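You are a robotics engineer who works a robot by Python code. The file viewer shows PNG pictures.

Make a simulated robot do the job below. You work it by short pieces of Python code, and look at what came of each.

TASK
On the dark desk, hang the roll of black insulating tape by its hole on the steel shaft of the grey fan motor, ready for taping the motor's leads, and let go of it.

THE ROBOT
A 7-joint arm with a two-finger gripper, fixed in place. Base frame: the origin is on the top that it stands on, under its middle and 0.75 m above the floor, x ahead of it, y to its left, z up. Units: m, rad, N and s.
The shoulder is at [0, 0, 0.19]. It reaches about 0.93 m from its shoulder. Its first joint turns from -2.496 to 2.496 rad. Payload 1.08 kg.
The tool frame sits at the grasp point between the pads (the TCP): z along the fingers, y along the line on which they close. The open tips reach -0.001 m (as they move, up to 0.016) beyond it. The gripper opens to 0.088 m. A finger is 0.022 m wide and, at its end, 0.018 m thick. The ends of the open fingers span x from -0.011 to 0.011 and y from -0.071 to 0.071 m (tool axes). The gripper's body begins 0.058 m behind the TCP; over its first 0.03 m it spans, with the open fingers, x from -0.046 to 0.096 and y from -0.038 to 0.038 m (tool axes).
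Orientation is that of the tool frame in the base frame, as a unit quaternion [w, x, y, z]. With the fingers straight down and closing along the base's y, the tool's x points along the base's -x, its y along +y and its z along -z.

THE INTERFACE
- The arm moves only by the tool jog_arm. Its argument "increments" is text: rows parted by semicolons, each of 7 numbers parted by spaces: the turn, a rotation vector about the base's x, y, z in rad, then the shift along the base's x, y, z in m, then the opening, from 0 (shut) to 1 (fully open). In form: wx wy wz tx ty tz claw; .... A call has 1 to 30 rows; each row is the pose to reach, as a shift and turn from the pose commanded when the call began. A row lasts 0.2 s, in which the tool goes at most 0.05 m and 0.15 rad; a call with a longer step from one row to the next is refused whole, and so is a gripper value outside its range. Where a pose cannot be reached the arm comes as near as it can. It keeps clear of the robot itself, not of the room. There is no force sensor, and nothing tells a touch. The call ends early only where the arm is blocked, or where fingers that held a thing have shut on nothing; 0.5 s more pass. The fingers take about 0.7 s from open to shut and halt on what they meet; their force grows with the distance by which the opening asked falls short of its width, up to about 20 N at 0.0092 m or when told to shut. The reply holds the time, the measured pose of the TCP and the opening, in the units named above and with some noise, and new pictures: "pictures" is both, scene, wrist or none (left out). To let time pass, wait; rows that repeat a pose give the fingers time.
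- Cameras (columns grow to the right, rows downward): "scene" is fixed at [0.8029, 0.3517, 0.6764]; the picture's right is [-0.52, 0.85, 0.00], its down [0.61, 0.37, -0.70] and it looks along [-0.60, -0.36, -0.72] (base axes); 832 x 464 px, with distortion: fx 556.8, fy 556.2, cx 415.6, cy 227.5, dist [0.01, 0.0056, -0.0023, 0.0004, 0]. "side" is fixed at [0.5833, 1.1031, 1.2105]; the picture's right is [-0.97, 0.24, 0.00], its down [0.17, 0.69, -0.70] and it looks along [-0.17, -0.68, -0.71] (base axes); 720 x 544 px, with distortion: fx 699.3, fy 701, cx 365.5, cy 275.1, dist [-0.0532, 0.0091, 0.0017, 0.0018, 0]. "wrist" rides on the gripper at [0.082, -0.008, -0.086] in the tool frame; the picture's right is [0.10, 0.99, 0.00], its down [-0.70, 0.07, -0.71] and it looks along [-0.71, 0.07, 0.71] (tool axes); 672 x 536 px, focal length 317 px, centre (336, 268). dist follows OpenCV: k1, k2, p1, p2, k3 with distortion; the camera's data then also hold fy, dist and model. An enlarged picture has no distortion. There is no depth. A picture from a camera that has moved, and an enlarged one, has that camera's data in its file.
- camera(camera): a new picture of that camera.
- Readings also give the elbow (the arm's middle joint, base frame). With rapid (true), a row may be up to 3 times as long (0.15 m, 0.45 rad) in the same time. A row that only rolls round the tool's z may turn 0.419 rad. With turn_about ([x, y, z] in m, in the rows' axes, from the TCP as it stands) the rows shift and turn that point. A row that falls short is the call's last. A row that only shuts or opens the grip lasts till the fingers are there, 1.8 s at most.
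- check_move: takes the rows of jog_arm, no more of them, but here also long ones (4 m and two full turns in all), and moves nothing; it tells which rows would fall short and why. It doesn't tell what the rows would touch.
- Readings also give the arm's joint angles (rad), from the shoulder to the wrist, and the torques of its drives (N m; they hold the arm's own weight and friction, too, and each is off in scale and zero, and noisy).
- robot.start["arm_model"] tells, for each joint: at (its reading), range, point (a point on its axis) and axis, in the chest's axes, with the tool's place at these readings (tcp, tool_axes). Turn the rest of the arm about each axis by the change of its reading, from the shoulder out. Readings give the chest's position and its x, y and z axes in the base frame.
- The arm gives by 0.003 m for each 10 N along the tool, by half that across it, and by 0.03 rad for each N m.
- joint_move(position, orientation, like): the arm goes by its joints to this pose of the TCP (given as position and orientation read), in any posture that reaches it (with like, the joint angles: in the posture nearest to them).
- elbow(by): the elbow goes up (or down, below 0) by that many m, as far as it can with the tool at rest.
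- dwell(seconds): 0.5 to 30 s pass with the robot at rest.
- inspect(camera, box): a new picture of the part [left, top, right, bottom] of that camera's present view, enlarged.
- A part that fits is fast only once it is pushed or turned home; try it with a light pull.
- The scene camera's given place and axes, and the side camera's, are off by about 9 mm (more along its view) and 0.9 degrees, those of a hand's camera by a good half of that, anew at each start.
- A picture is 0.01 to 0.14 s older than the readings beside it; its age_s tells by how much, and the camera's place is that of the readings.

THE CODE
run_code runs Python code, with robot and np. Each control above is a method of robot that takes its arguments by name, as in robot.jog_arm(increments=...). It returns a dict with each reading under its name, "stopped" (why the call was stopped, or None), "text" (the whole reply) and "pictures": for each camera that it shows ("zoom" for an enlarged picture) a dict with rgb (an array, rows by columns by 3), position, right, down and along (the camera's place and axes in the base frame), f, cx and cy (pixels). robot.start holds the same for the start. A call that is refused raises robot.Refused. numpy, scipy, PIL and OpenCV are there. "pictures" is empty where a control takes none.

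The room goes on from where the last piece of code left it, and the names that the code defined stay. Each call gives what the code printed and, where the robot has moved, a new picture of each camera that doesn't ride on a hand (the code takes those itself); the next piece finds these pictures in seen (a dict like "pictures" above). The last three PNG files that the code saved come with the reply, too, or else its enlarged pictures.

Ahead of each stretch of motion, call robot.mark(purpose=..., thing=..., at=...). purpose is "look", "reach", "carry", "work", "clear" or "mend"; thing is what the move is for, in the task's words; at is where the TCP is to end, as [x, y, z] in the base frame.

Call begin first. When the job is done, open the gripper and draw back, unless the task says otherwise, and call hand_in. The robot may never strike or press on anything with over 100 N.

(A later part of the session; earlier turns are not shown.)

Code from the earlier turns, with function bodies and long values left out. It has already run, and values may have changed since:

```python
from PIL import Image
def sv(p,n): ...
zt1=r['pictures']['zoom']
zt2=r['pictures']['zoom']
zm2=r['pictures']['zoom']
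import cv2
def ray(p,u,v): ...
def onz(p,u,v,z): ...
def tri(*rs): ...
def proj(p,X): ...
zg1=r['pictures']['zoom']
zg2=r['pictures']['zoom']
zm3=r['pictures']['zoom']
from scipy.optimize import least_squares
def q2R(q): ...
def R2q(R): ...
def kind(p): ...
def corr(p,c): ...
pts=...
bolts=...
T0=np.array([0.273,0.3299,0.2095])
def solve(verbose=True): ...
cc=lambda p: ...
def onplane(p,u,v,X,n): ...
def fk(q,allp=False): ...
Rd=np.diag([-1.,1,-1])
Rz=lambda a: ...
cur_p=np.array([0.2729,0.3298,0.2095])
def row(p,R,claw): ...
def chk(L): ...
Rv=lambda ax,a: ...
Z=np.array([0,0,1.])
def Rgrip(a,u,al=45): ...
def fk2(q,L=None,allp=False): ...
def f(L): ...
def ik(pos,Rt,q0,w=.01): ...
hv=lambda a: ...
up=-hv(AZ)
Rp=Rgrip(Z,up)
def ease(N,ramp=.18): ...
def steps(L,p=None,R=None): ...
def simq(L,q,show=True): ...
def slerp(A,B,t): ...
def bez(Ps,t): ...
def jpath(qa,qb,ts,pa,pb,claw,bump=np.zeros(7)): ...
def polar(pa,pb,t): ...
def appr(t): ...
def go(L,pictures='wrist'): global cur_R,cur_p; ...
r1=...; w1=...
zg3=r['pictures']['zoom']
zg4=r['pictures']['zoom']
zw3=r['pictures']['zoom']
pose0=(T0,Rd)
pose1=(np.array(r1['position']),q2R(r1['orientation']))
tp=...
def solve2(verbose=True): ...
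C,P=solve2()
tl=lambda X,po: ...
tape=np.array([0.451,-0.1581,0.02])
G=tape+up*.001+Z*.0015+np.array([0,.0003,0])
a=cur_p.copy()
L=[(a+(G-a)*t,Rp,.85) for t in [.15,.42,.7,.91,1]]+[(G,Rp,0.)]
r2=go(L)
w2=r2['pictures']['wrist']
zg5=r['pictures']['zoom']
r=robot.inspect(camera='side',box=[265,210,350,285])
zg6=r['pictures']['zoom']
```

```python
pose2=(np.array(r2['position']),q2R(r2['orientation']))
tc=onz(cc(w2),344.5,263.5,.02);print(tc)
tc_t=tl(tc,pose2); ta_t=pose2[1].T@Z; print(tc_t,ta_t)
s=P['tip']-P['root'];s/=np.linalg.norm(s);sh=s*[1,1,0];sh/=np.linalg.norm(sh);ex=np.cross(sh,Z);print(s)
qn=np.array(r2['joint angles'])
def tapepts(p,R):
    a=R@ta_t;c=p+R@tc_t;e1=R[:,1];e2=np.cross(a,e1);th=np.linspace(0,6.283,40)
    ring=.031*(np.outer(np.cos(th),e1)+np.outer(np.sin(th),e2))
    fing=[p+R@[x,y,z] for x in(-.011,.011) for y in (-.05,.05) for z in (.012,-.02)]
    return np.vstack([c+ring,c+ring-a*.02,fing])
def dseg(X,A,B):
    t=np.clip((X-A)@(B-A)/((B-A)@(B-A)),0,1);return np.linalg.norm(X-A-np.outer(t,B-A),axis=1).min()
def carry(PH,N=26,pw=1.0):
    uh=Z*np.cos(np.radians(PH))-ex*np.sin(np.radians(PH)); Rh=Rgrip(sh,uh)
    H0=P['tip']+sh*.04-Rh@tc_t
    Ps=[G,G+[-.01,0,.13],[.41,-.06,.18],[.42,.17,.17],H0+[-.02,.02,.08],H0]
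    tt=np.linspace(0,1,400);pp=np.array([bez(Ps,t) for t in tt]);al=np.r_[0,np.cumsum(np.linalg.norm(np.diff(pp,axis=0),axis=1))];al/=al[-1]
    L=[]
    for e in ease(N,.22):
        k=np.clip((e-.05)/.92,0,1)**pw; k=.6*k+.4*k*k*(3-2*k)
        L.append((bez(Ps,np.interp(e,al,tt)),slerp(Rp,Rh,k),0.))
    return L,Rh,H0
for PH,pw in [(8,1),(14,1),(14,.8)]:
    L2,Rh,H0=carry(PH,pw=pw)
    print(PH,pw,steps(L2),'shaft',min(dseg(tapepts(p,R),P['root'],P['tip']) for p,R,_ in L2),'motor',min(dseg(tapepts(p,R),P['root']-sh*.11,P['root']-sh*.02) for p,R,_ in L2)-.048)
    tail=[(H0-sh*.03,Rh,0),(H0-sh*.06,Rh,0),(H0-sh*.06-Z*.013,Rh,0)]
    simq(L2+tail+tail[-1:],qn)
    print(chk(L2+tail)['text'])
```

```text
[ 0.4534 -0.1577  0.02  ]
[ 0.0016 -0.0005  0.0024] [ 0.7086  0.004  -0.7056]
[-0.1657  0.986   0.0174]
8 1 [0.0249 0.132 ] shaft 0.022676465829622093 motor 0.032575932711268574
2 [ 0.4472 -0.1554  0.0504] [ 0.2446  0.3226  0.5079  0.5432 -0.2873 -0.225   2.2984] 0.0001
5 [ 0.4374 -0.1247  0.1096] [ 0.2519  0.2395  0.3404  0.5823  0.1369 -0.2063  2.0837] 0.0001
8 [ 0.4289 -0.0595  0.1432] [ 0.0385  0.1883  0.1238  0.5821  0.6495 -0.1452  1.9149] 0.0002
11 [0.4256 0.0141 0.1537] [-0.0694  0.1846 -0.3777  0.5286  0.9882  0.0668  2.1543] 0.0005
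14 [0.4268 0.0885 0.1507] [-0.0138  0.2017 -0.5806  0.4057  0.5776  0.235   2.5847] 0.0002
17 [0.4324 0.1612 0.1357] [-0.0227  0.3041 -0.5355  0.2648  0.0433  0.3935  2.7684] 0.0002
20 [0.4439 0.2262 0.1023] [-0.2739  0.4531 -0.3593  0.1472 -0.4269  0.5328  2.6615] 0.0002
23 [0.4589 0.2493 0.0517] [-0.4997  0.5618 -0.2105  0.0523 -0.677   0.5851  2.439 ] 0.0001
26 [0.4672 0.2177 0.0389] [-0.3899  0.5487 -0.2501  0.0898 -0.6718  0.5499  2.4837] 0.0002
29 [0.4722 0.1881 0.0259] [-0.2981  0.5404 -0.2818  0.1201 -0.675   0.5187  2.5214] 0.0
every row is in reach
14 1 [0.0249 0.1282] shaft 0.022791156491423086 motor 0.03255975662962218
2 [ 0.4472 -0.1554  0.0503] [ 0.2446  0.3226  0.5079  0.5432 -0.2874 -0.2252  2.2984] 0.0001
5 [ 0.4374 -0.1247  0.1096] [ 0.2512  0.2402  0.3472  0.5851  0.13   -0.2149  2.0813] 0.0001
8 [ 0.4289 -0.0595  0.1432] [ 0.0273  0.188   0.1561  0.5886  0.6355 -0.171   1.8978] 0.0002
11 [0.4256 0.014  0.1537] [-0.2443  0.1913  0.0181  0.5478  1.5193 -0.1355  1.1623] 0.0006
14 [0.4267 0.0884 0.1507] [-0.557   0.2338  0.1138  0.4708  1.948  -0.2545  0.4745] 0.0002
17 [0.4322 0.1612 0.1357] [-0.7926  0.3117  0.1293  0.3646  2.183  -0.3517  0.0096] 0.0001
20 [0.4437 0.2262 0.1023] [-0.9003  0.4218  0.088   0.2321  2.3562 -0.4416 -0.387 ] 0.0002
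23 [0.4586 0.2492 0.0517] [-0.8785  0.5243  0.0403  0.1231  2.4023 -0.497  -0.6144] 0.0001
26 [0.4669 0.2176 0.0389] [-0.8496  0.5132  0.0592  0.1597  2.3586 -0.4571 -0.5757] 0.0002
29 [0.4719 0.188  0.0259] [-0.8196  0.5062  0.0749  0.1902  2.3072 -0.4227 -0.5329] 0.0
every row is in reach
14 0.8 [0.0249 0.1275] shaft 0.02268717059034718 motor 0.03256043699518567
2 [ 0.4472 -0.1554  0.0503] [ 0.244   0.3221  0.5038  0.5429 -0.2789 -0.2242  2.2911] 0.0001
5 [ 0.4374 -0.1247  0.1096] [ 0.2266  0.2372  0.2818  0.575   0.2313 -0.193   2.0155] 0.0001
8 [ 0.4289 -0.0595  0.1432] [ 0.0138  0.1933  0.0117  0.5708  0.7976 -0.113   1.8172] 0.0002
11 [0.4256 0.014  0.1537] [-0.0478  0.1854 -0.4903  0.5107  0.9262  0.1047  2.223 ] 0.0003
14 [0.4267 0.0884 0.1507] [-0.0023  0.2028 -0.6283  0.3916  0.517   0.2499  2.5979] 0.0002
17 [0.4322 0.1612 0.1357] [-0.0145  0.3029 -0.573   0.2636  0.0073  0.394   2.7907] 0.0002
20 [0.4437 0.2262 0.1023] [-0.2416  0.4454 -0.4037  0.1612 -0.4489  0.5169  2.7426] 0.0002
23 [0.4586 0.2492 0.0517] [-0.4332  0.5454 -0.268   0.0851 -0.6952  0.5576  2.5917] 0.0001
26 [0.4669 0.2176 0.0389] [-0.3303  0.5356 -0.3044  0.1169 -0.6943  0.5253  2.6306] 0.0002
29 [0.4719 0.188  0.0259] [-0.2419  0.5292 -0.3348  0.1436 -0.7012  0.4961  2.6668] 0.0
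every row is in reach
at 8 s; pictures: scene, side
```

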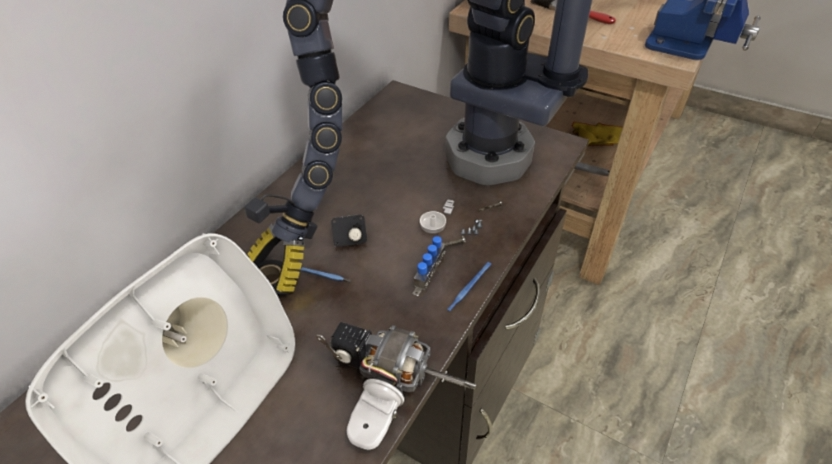

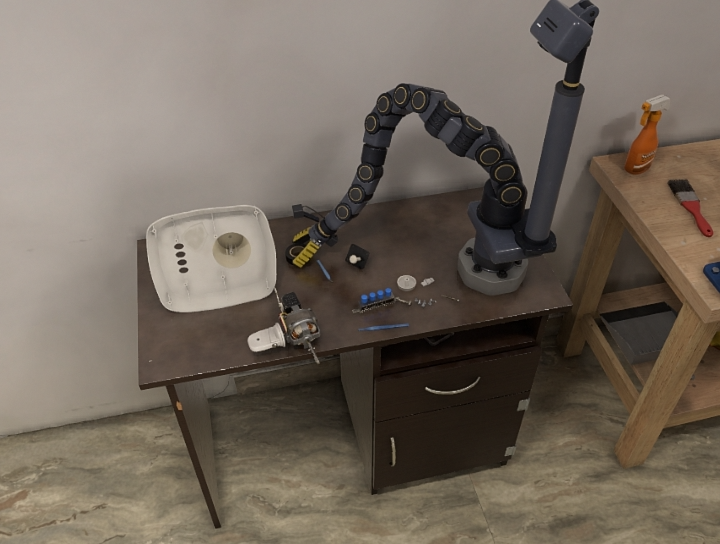

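```python
for PH,pw in [(22,1.0),(22,1.1)]:
    L2,Rh,H0=carry(PH,N=24,pw=pw)
    print(PH,pw,steps(L2),'shaft',min(dseg(tapepts(p,R),P['root'],P['tip']) for p,R,_ in L2),'motor',min(dseg(tapepts(p,R),P['root']-sh*.11,P['root']-sh*.02) for p,R,_ in L2)-.048)
    tail=[(H0-sh*.03,Rh,0),(H0-sh*.06,Rh,0),(H0-sh*.06-Z*.013,Rh,0)]
    simq(L2+tail,qn)
    print(chk(L2+tail)['text'])
print([np.round(p+R@[.082,-.008,-.086],3) for p,R,_ in L2[:10]])
```

```text
22 1.0 [0.0269 0.1336] shaft 0.022130619513955212 motor 0.03302194060294043
2 [ 0.4467 -0.1545  0.055 ] [ 0.2529  0.3169  0.4978  0.5473 -0.2595 -0.2255  2.2777] 0.0001
5 [ 0.4357 -0.1153  0.1175] [ 0.225   0.2288  0.329   0.5935  0.195  -0.2249  2.0519] 0.0001
8 [ 0.4276 -0.0415  0.1474] [-0.0592  0.184   0.1507  0.5918  0.7529 -0.1917  1.8163] 0.0002
11 [0.4254 0.0388 0.154 ] [-0.3827  0.1999  0.0836  0.5403  1.5076 -0.1991  1.1077] 0.0003
14 [0.4283 0.1191 0.146 ] [-0.6909  0.2583  0.1338  0.4498  1.8954 -0.2952  0.4938] 0.0001
17 [0.4368 0.1955 0.1222] [-0.9008  0.3535  0.1297  0.3289  2.1381 -0.3783  0.0105] 0.0001
20 [0.4529 0.247  0.0712] [-0.9449  0.4747  0.0766  0.1953  2.2884 -0.4459 -0.3529] 0.0001
23 [0.4615 0.2471 0.0389] [-0.9218  0.5199  0.0614  0.157   2.3015 -0.4524 -0.4135] 0.0
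26 [0.4715 0.188  0.0259] [-0.8639  0.4925  0.0958  0.2273  2.1725 -0.3892 -0.3041] 0.0
every row is in reach
22 1.1 [0.0269 0.1386] shaft 0.0221918166598416 motor 0.032964632414669306
2 [ 0.4467 -0.1545  0.055 ] [ 0.2534  0.3171  0.5002  0.5474 -0.2644 -0.2259  2.2819] 0.0001
5 [ 0.4357 -0.1153  0.1175] [ 0.2368  0.2303  0.3509  0.5969  0.1574 -0.2313  2.0784] 0.0001
8 [ 0.4276 -0.0415  0.1474] [-0.0447  0.1822  0.1945  0.5985  0.6806 -0.2089  1.8703] 0.0001
11 [0.4254 0.0388 0.154 ] [-0.3753  0.1953  0.1069  0.5477  1.4081 -0.2013  1.2384] 0.0003
14 [0.4283 0.1191 0.146 ] [-0.6945  0.2528  0.1546  0.4552  1.8447 -0.2919  0.5724] 0.0002
17 [0.4368 0.1955 0.1222] [-0.9171  0.3504  0.1493  0.3307  2.1148 -0.3755  0.0427] 0.0002
20 [0.4529 0.247  0.0712] [-0.9595  0.4747  0.0879  0.1948  2.2834 -0.4448 -0.3527] 0.0001
23 [0.4615 0.2471 0.0389] [-0.9345  0.5205  0.0704  0.1561  2.2994 -0.4517 -0.4178] 0.0
26 [0.4715 0.188  0.0259] [-0.8803  0.493   0.1081  0.2262  2.1672 -0.3886 -0.309 ] 0.0
every row is in reach
[array([ 0.448, -0.149,  0.144]), array([ 0.447, -0.149,  0.156]), array([ 0.446, -0.145,  0.174]), array([ 0.445, -0.134,  0.195]), array([ 0.444, -0.115,  0.217]), array([ 0.444, -0.089,  0.233]), array([ 0.444, -0.058,  0.245]), array([ 0.444, -0.024,  0.251]), array([0.445, 0.011, 0.253]), array([0.446, 0.048, 0.251])]
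at 8 s; pictures: scene, side
```

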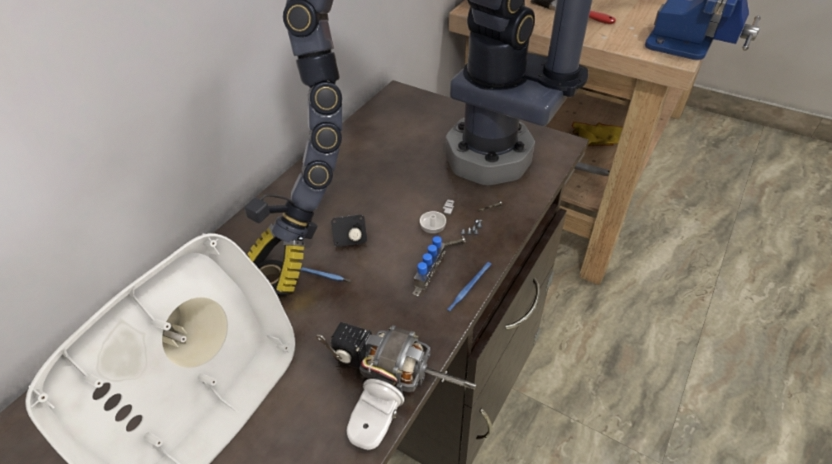

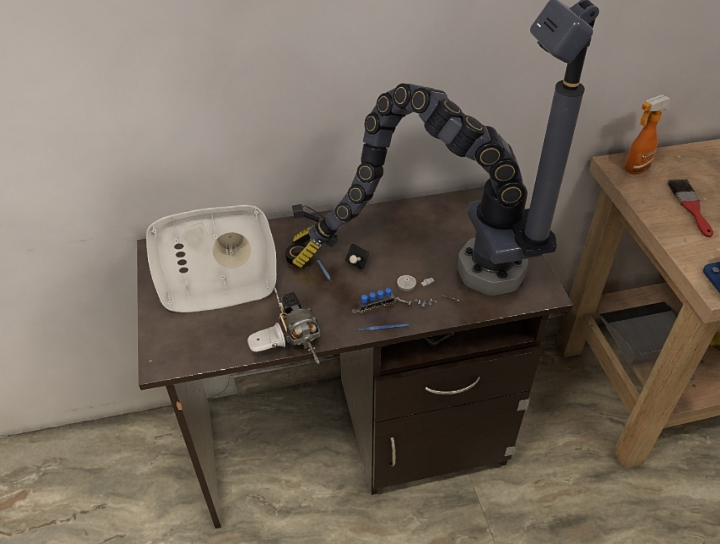

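```python
L2,Rh,H0=carry(22,N=24,pw=1.05)
robot.mark(purpose='carry',thing='roll of black insulating tape, onto the steel shaft of the grey fan motor',at=[float(x) for x in H0-sh*.06-Z*.012])
r3=go(L2); w3=r3['pictures']['wrist']; sv(w3,'a.png')
r=robot.inspect(camera='scene',box=[400,330,580,450]); zh1=r['pictures']['zoom']; sv(zh1,'b.png')
r=robot.inspect(camera='side',box=[275,310,375,405]); zh2=r['pictures']['zoom']; sv(zh2,'c.png')
```

```text
t: 13.8
position: [0.4603, 0.2469, 0.0405]
orientation: [0.401, 0.642, 0.644, -0.106]
opening: 0.0525
joint angles: [-0.265, 0.565, -0.391, 0.084, -0.798, 0.555, 2.773]
joint torques: [0.01, -9.59, -1.17, -2.61, -0.69, 0.49, 0.01]
elbow: [0.2802, 0.263, 0.2831]
joints allow a turn about the tool's z of: [0.349, -5.76]
chest position: [0.0003, -0.0001, 0.2744]
chest axes: [[1.0, 0.0, 0.0], [0.0, 1.0, 0.0], [0.0, 0.0, 1.0]]
err [-0.0012 -0.0002  0.0016] [ 0.0023 -0.0042 -0.0005]
at 14 s; pictures: scene, side, a.png, b.png, c.png
```

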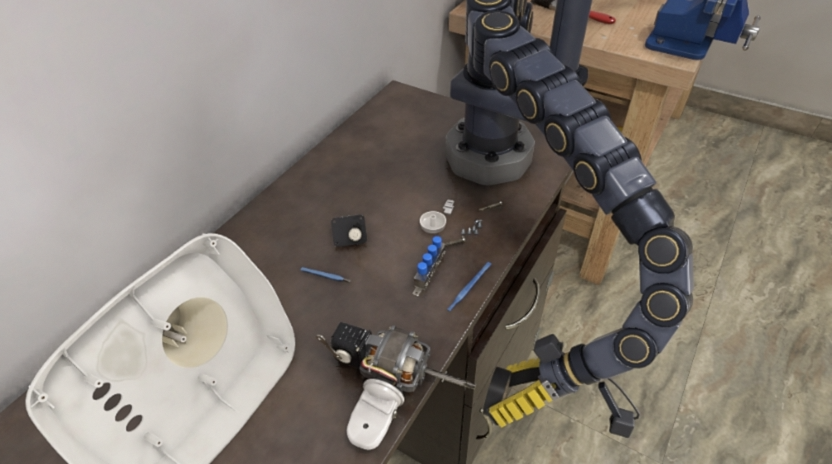

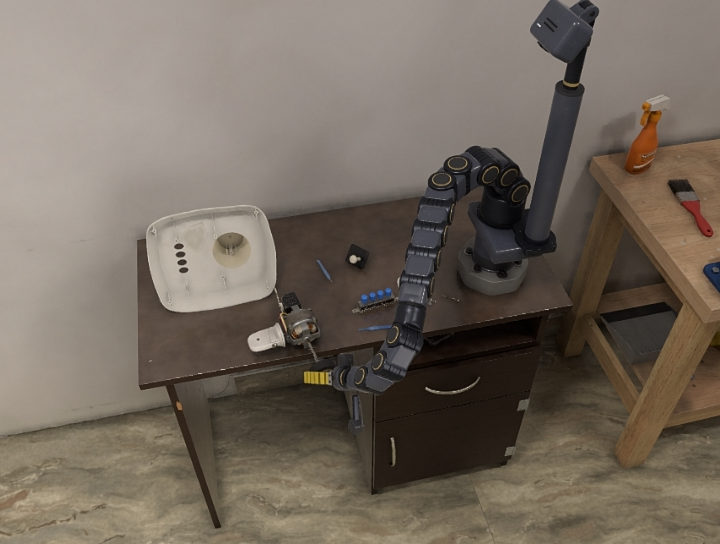

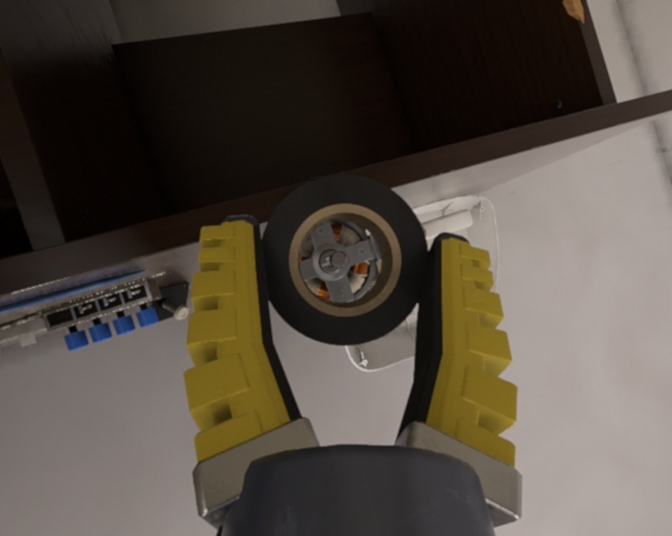

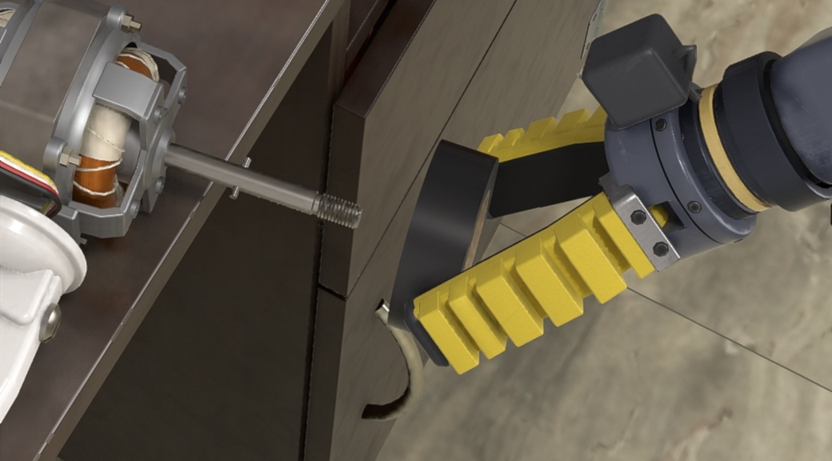

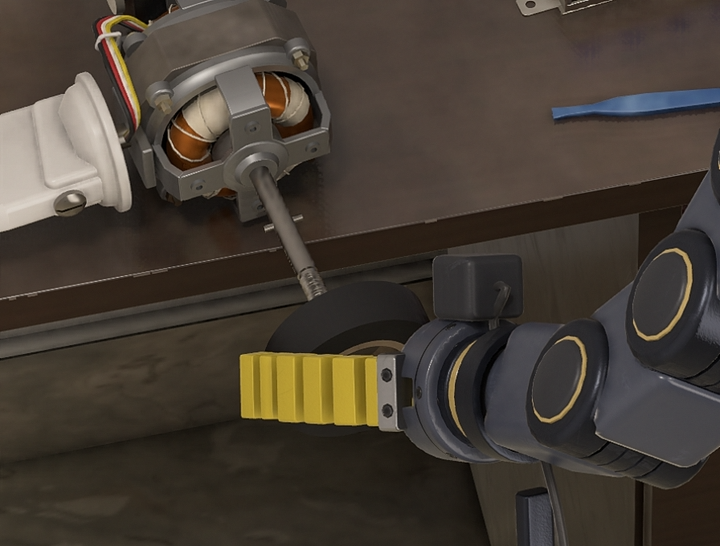

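```python
r=robot.inspect(camera='wrist',box=[235,165,455,355]); zw4=r['pictures']['zoom']
pose3=(np.array(r3['position']),q2R(r3['orientation']))
a3=pose3[1]@ta_t
tc3=onplane(cc(w3),345,260,pose3[0]+pose3[1]@tc_t,a3); print(tc3,a3,tl(tc3,pose3))
print('tip',tri(ray(cc(w3),338,259),ray(cc(zm3),581,306),ray(cc(zm2),426,492)),onplane(cc(w3),338,259,P['tip'],sh),P['tip'])
def overlay(p,c,a,name):
    im=np.array(p['rgb']).astype(np.uint8).copy()
    im=(255*(im/255.)**.7).astype(np.uint8)
    e1=np.cross(a,Z);e1/=np.linalg.norm(e1);e2=np.cross(a,e1);th=np.linspace(0,6.283,48)
    ring=np.outer(np.cos(th),e1)+np.outer(np.sin(th),e2)
    for rr,d,col in [(.031,0,(255,0,0)),(.031,.0195,(0,255,0)),(.017,0,(255,0,0)),(.017,.0195,(0,255,0))]:
        for uv in proj(cc(p),c-a*d+rr*ring): cv2.circle(im,tuple(int(round(x)) for x in uv),1,col,-1)
    for n in ['tip','root','pina','pinb']: cv2.circle(im,tuple(int(round(x)) for x in proj(cc(p),P[n])[0]),2,(0,255,255),-1)
    Image.fromarray(im).save(name)
overlay(zw4,tc3,a3,'a.png');overlay(zh1,tc3,a3,'b.png');overlay(zh2,tc3,a3,'c.png')
```

```text
[0.4603 0.2463 0.0374] [-0.1607  0.987   0.0012] [ 0.0016 -0.0013  0.0024]
tip (array([0.4684, 0.2071, 0.0358]), [0.0006, 0.0003, 0.0003]) [0.4679 0.207  0.0361] [0.4688 0.2072 0.036 ]
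at 14 s; pictures: a.png, b.png, c.png
```

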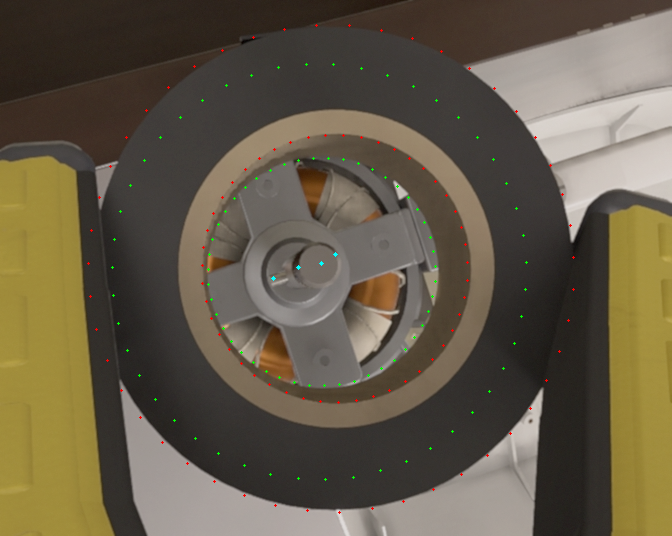

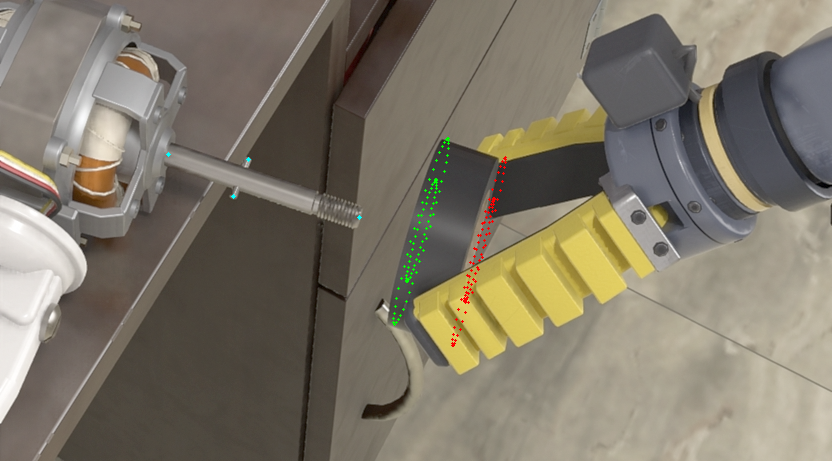

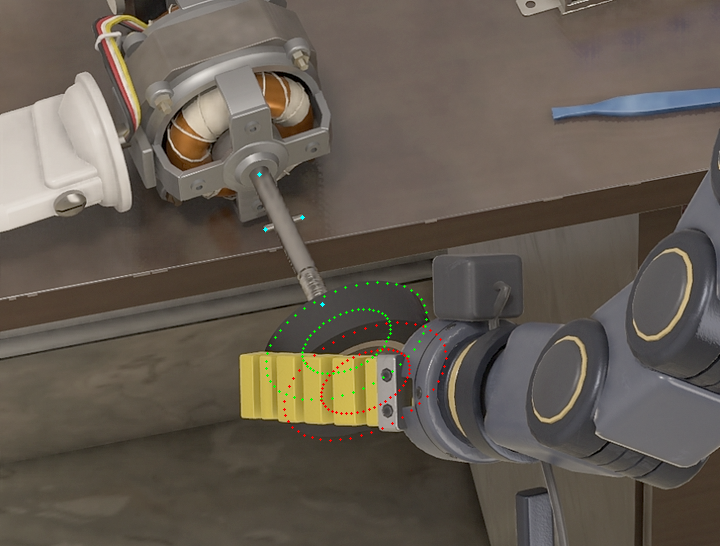

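```python
tip=np.array([0.4683,0.2071,0.0359])
tgt=tip-s*.0185-Z*.0118
H1=cur_p+(tgt-tc3); a=cur_p.copy(); print(H1)
L=[]
for f,g in zip([.08,.25,.45,.65,.83,.95,1,1],[.03,.08,.12,.17,.27,.5,.82,1]):
    p=a+(H1-a)*f; p[2]=a[2]+(H1[2]-a[2])*g; L.append((p,Rh,0.))
OUT=H1+sh*.06+Z*.09-ex*.035
c=chk(L+[(H1+(OUT-H1)*t,Rh,1) for t in (.25,.5,.75,1)]);print(c['text'])
if 'every row' in c['text']:
    r4=go(L); w4=r4['pictures']['wrist']
    r=robot.inspect(camera='wrist',box=[235,165,455,355]); zw5=r['pictures']['zoom']; sv(zw5,'a.png')
    r=robot.inspect(camera='scene',box=[390,320,530,425]); zh3=r['pictures']['zoom']; sv(zh3,'b.png')
    r=robot.inspect(camera='side',box=[270,305,360,385]); zh4=r['pictures']['zoom']; sv(zh4,'c.png')
```

```text
[0.4726 0.1897 0.0252]
every row is in reach
t: 15.9
position: [0.4733, 0.1904, 0.0261]
orientation: [0.401, 0.641, 0.645, -0.109]
opening: 0.0525
joint angles: [-0.178, 0.525, -0.398, 0.161, -0.759, 0.48, 2.848]
joint torques: [-0.82, -8.06, -0.92, -1.82, -0.33, -0.23, 0.06]
elbow: [0.2968, 0.2315, 0.2969]
joints allow a turn about the tool's z of: [0.175, -5.76]
chest position: [0.0003, -0.0001, 0.2744]
chest axes: [[1.0, 0.0, 0.0], [0.0, 1.0, 0.0], [0.0, 0.0, 1.0]]
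err [0.0007 0.0007 0.0009] [-0.0021  0.0007 -0.0003]
at 16 s; pictures: scene, side, a.png, b.png, c.png
```

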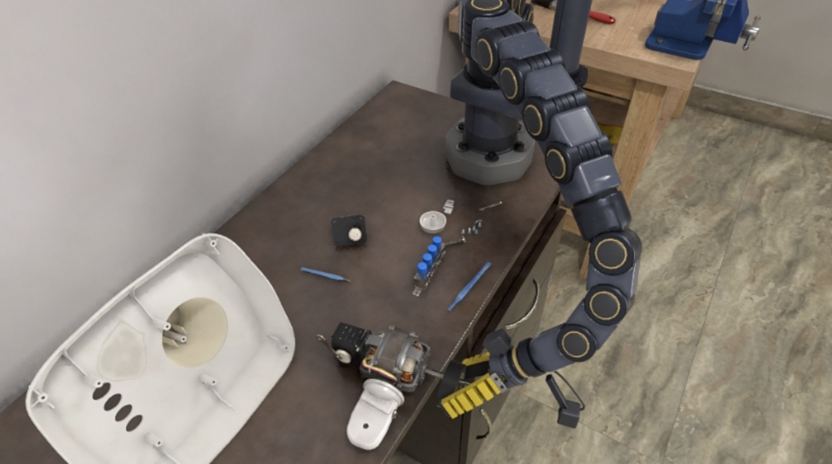

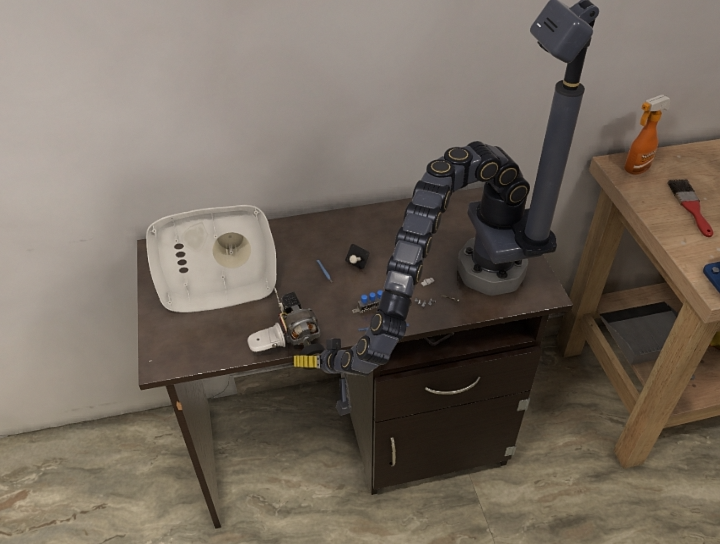

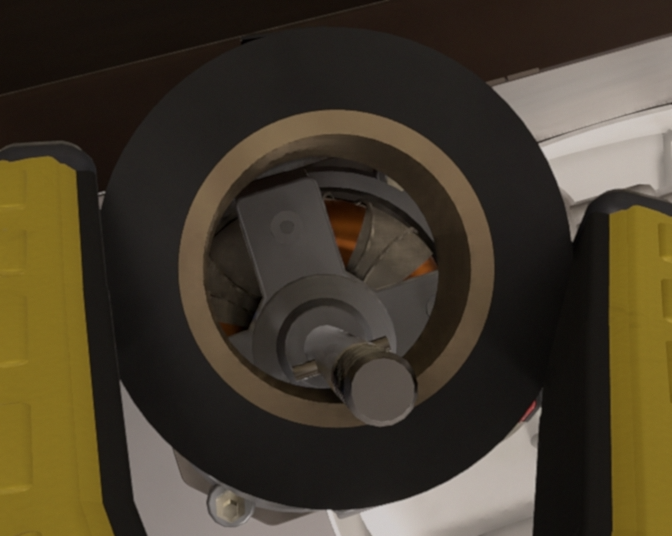

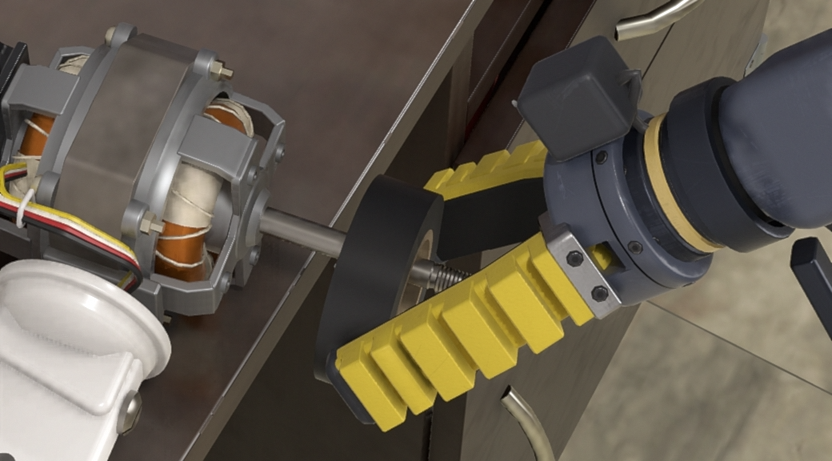

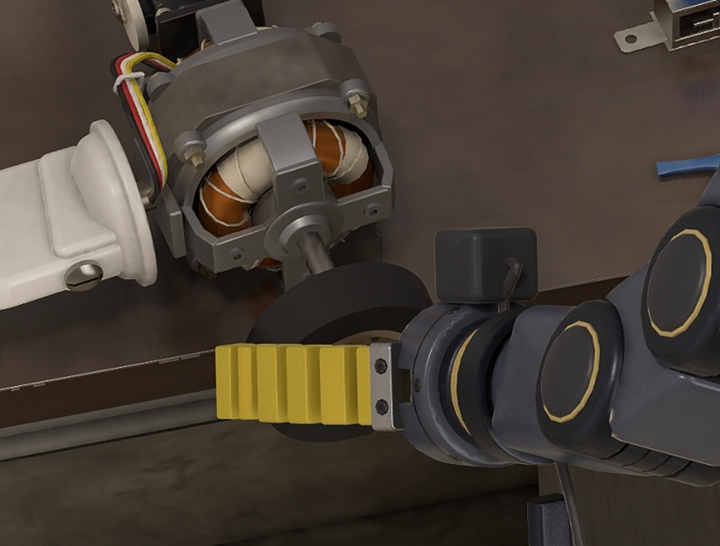

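```python
OUT=H1+sh*.075+Z*.115-ex*.046
print(chk([(H1+(OUT-H1)*t,Rh,1) for t in ease(7,.3)])['text'])
robot.mark(purpose='clear',thing='roll of black insulating tape',at=[float(x) for x in OUT])
r5=go([(H1,Rh,1.)]); sv(r5['pictures']['wrist'],'a.png')
r=robot.inspect(camera='scene',box=[390,320,530,425]); sv(r['pictures']['zoom'],'b.png')
```

```text
every row is in reach
t: 16.6
position: [0.4732, 0.1905, 0.0261]
orientation: [0.401, 0.641, 0.646, -0.109]
opening: 0.0874
joint angles: [-0.18, 0.525, -0.398, 0.161, -0.759, 0.48, 2.848]
joint torques: [-0.22, -8.97, -0.75, -2.13, -0.54, 0.38, 0.0]
elbow: [0.2968, 0.2315, 0.2969]
joints allow a turn about the tool's z of: [0.175, -5.76]
chest position: [0.0003, -0.0001, 0.2744]
chest axes: [[1.0, 0.0, 0.0], [0.0, 1.0, 0.0], [0.0, 0.0, 1.0]]
err [0.0006 0.0008 0.0009] [-0.0019  0.0015  0.001 ]
at 17 s; pictures: scene, side, a.png, b.png
```

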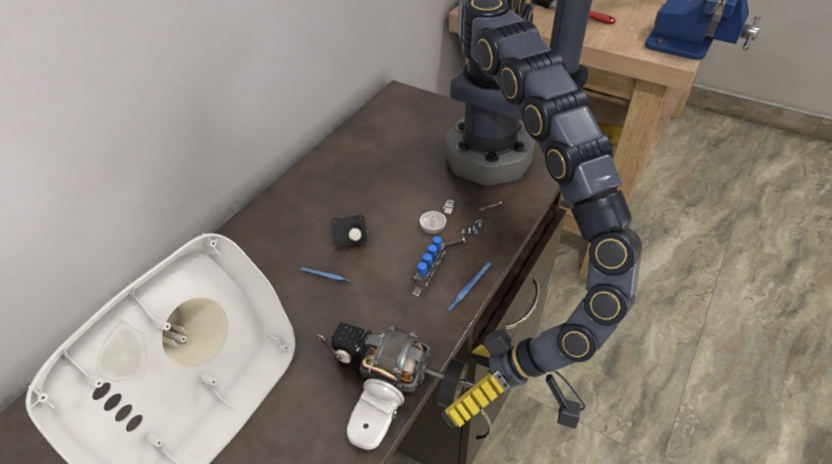

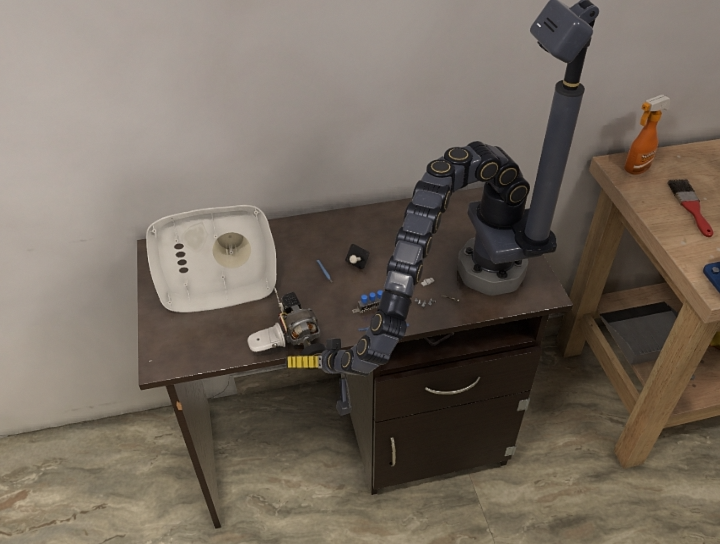

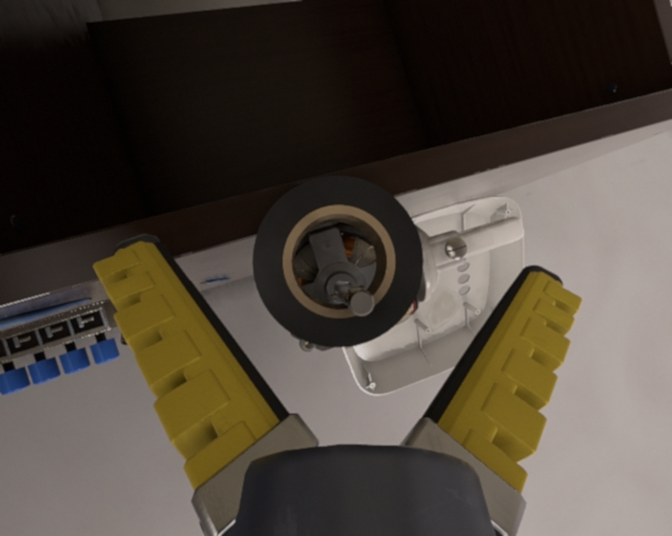

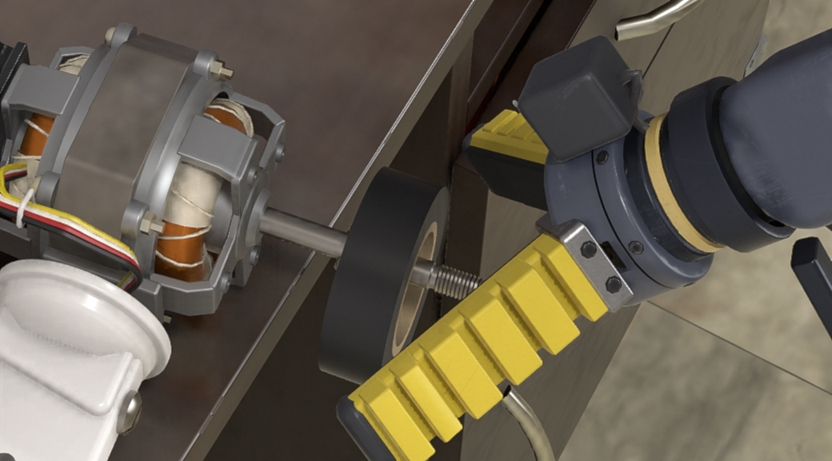

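```python
r6=go([(H1+(OUT-H1)*t,Rh,1.) for t in ease(7,.3)]); sv(r6['pictures']['wrist'],'a.png')
r=robot.inspect(camera='scene',box=[310,300,500,460]); ze1=r['pictures']['zoom']; sv(ze1,'b.png')
r=robot.inspect(camera='side',box=[270,305,360,385]); sv(r['pictures']['zoom'],'c.png')
```

```text
t: 18.5
position: [0.4138, 0.2559, 0.1388]
orientation: [0.401, 0.641, 0.646, -0.109]
opening: 0.0874
joint angles: [-0.232, 0.421, -0.497, 0.152, -0.414, 0.557, 2.768]
joint torques: [-0.53, -8.01, 1.54, -1.8, -0.73, 0.47, -0.02]
elbow: [0.2373, 0.2677, 0.3854]
joints allow a turn about the tool's z of: [0.175, -5.76]
chest position: [0.0003, -0.0001, 0.2744]
chest axes: [[1.0, 0.0, 0.0], [0.0, 1.0, 0.0], [0.0, 0.0, 1.0]]
err [-0.001  -0.0001 -0.0014] [-0.0019  0.0015  0.001 ]
at 19 s; pictures: scene, side, a.png, b.png, c.png
```

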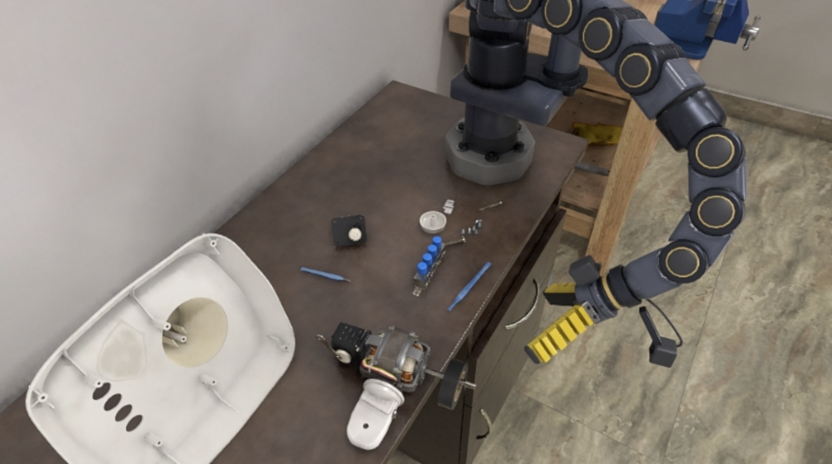

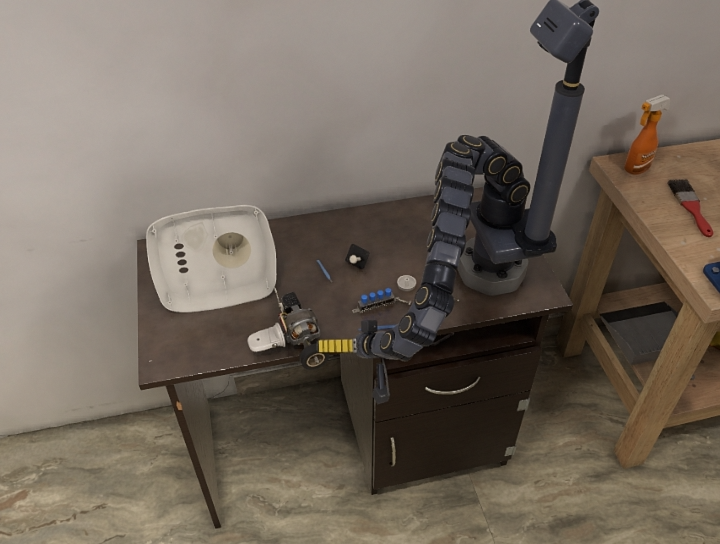

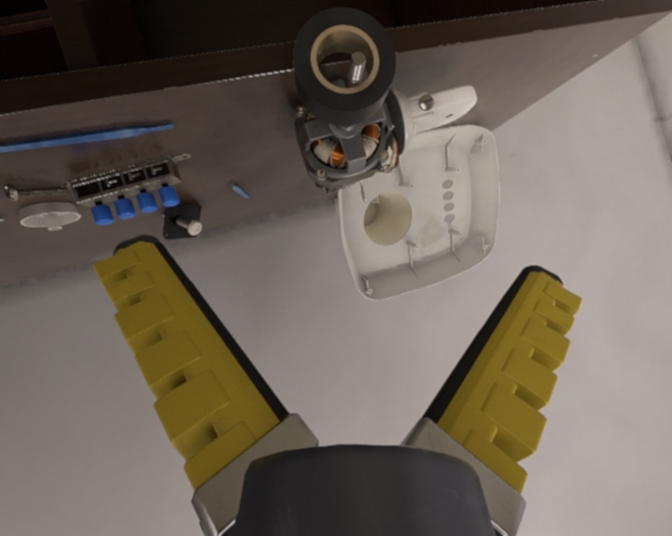

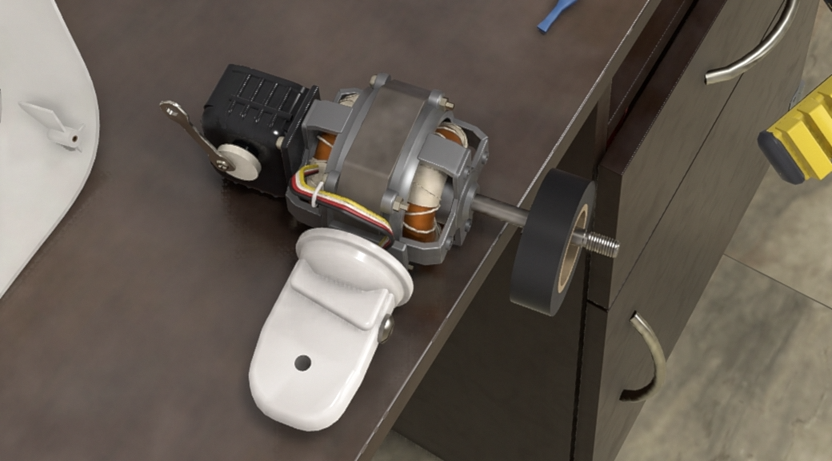

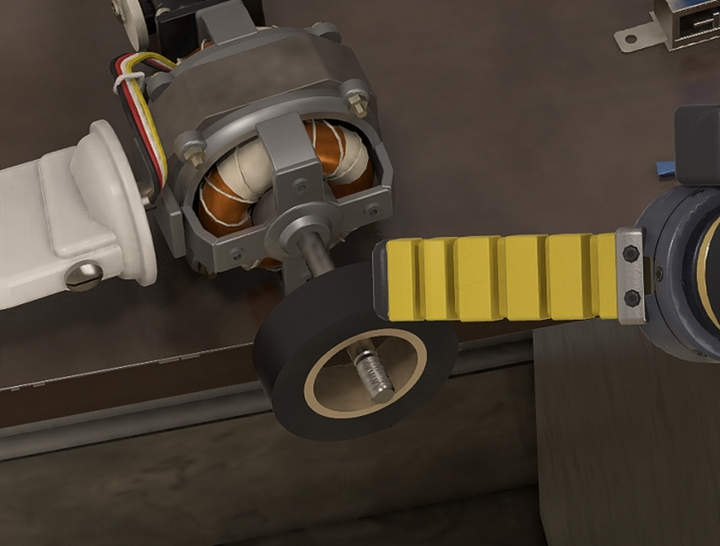

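Request:
hand_in()

```text
Handed in.
```

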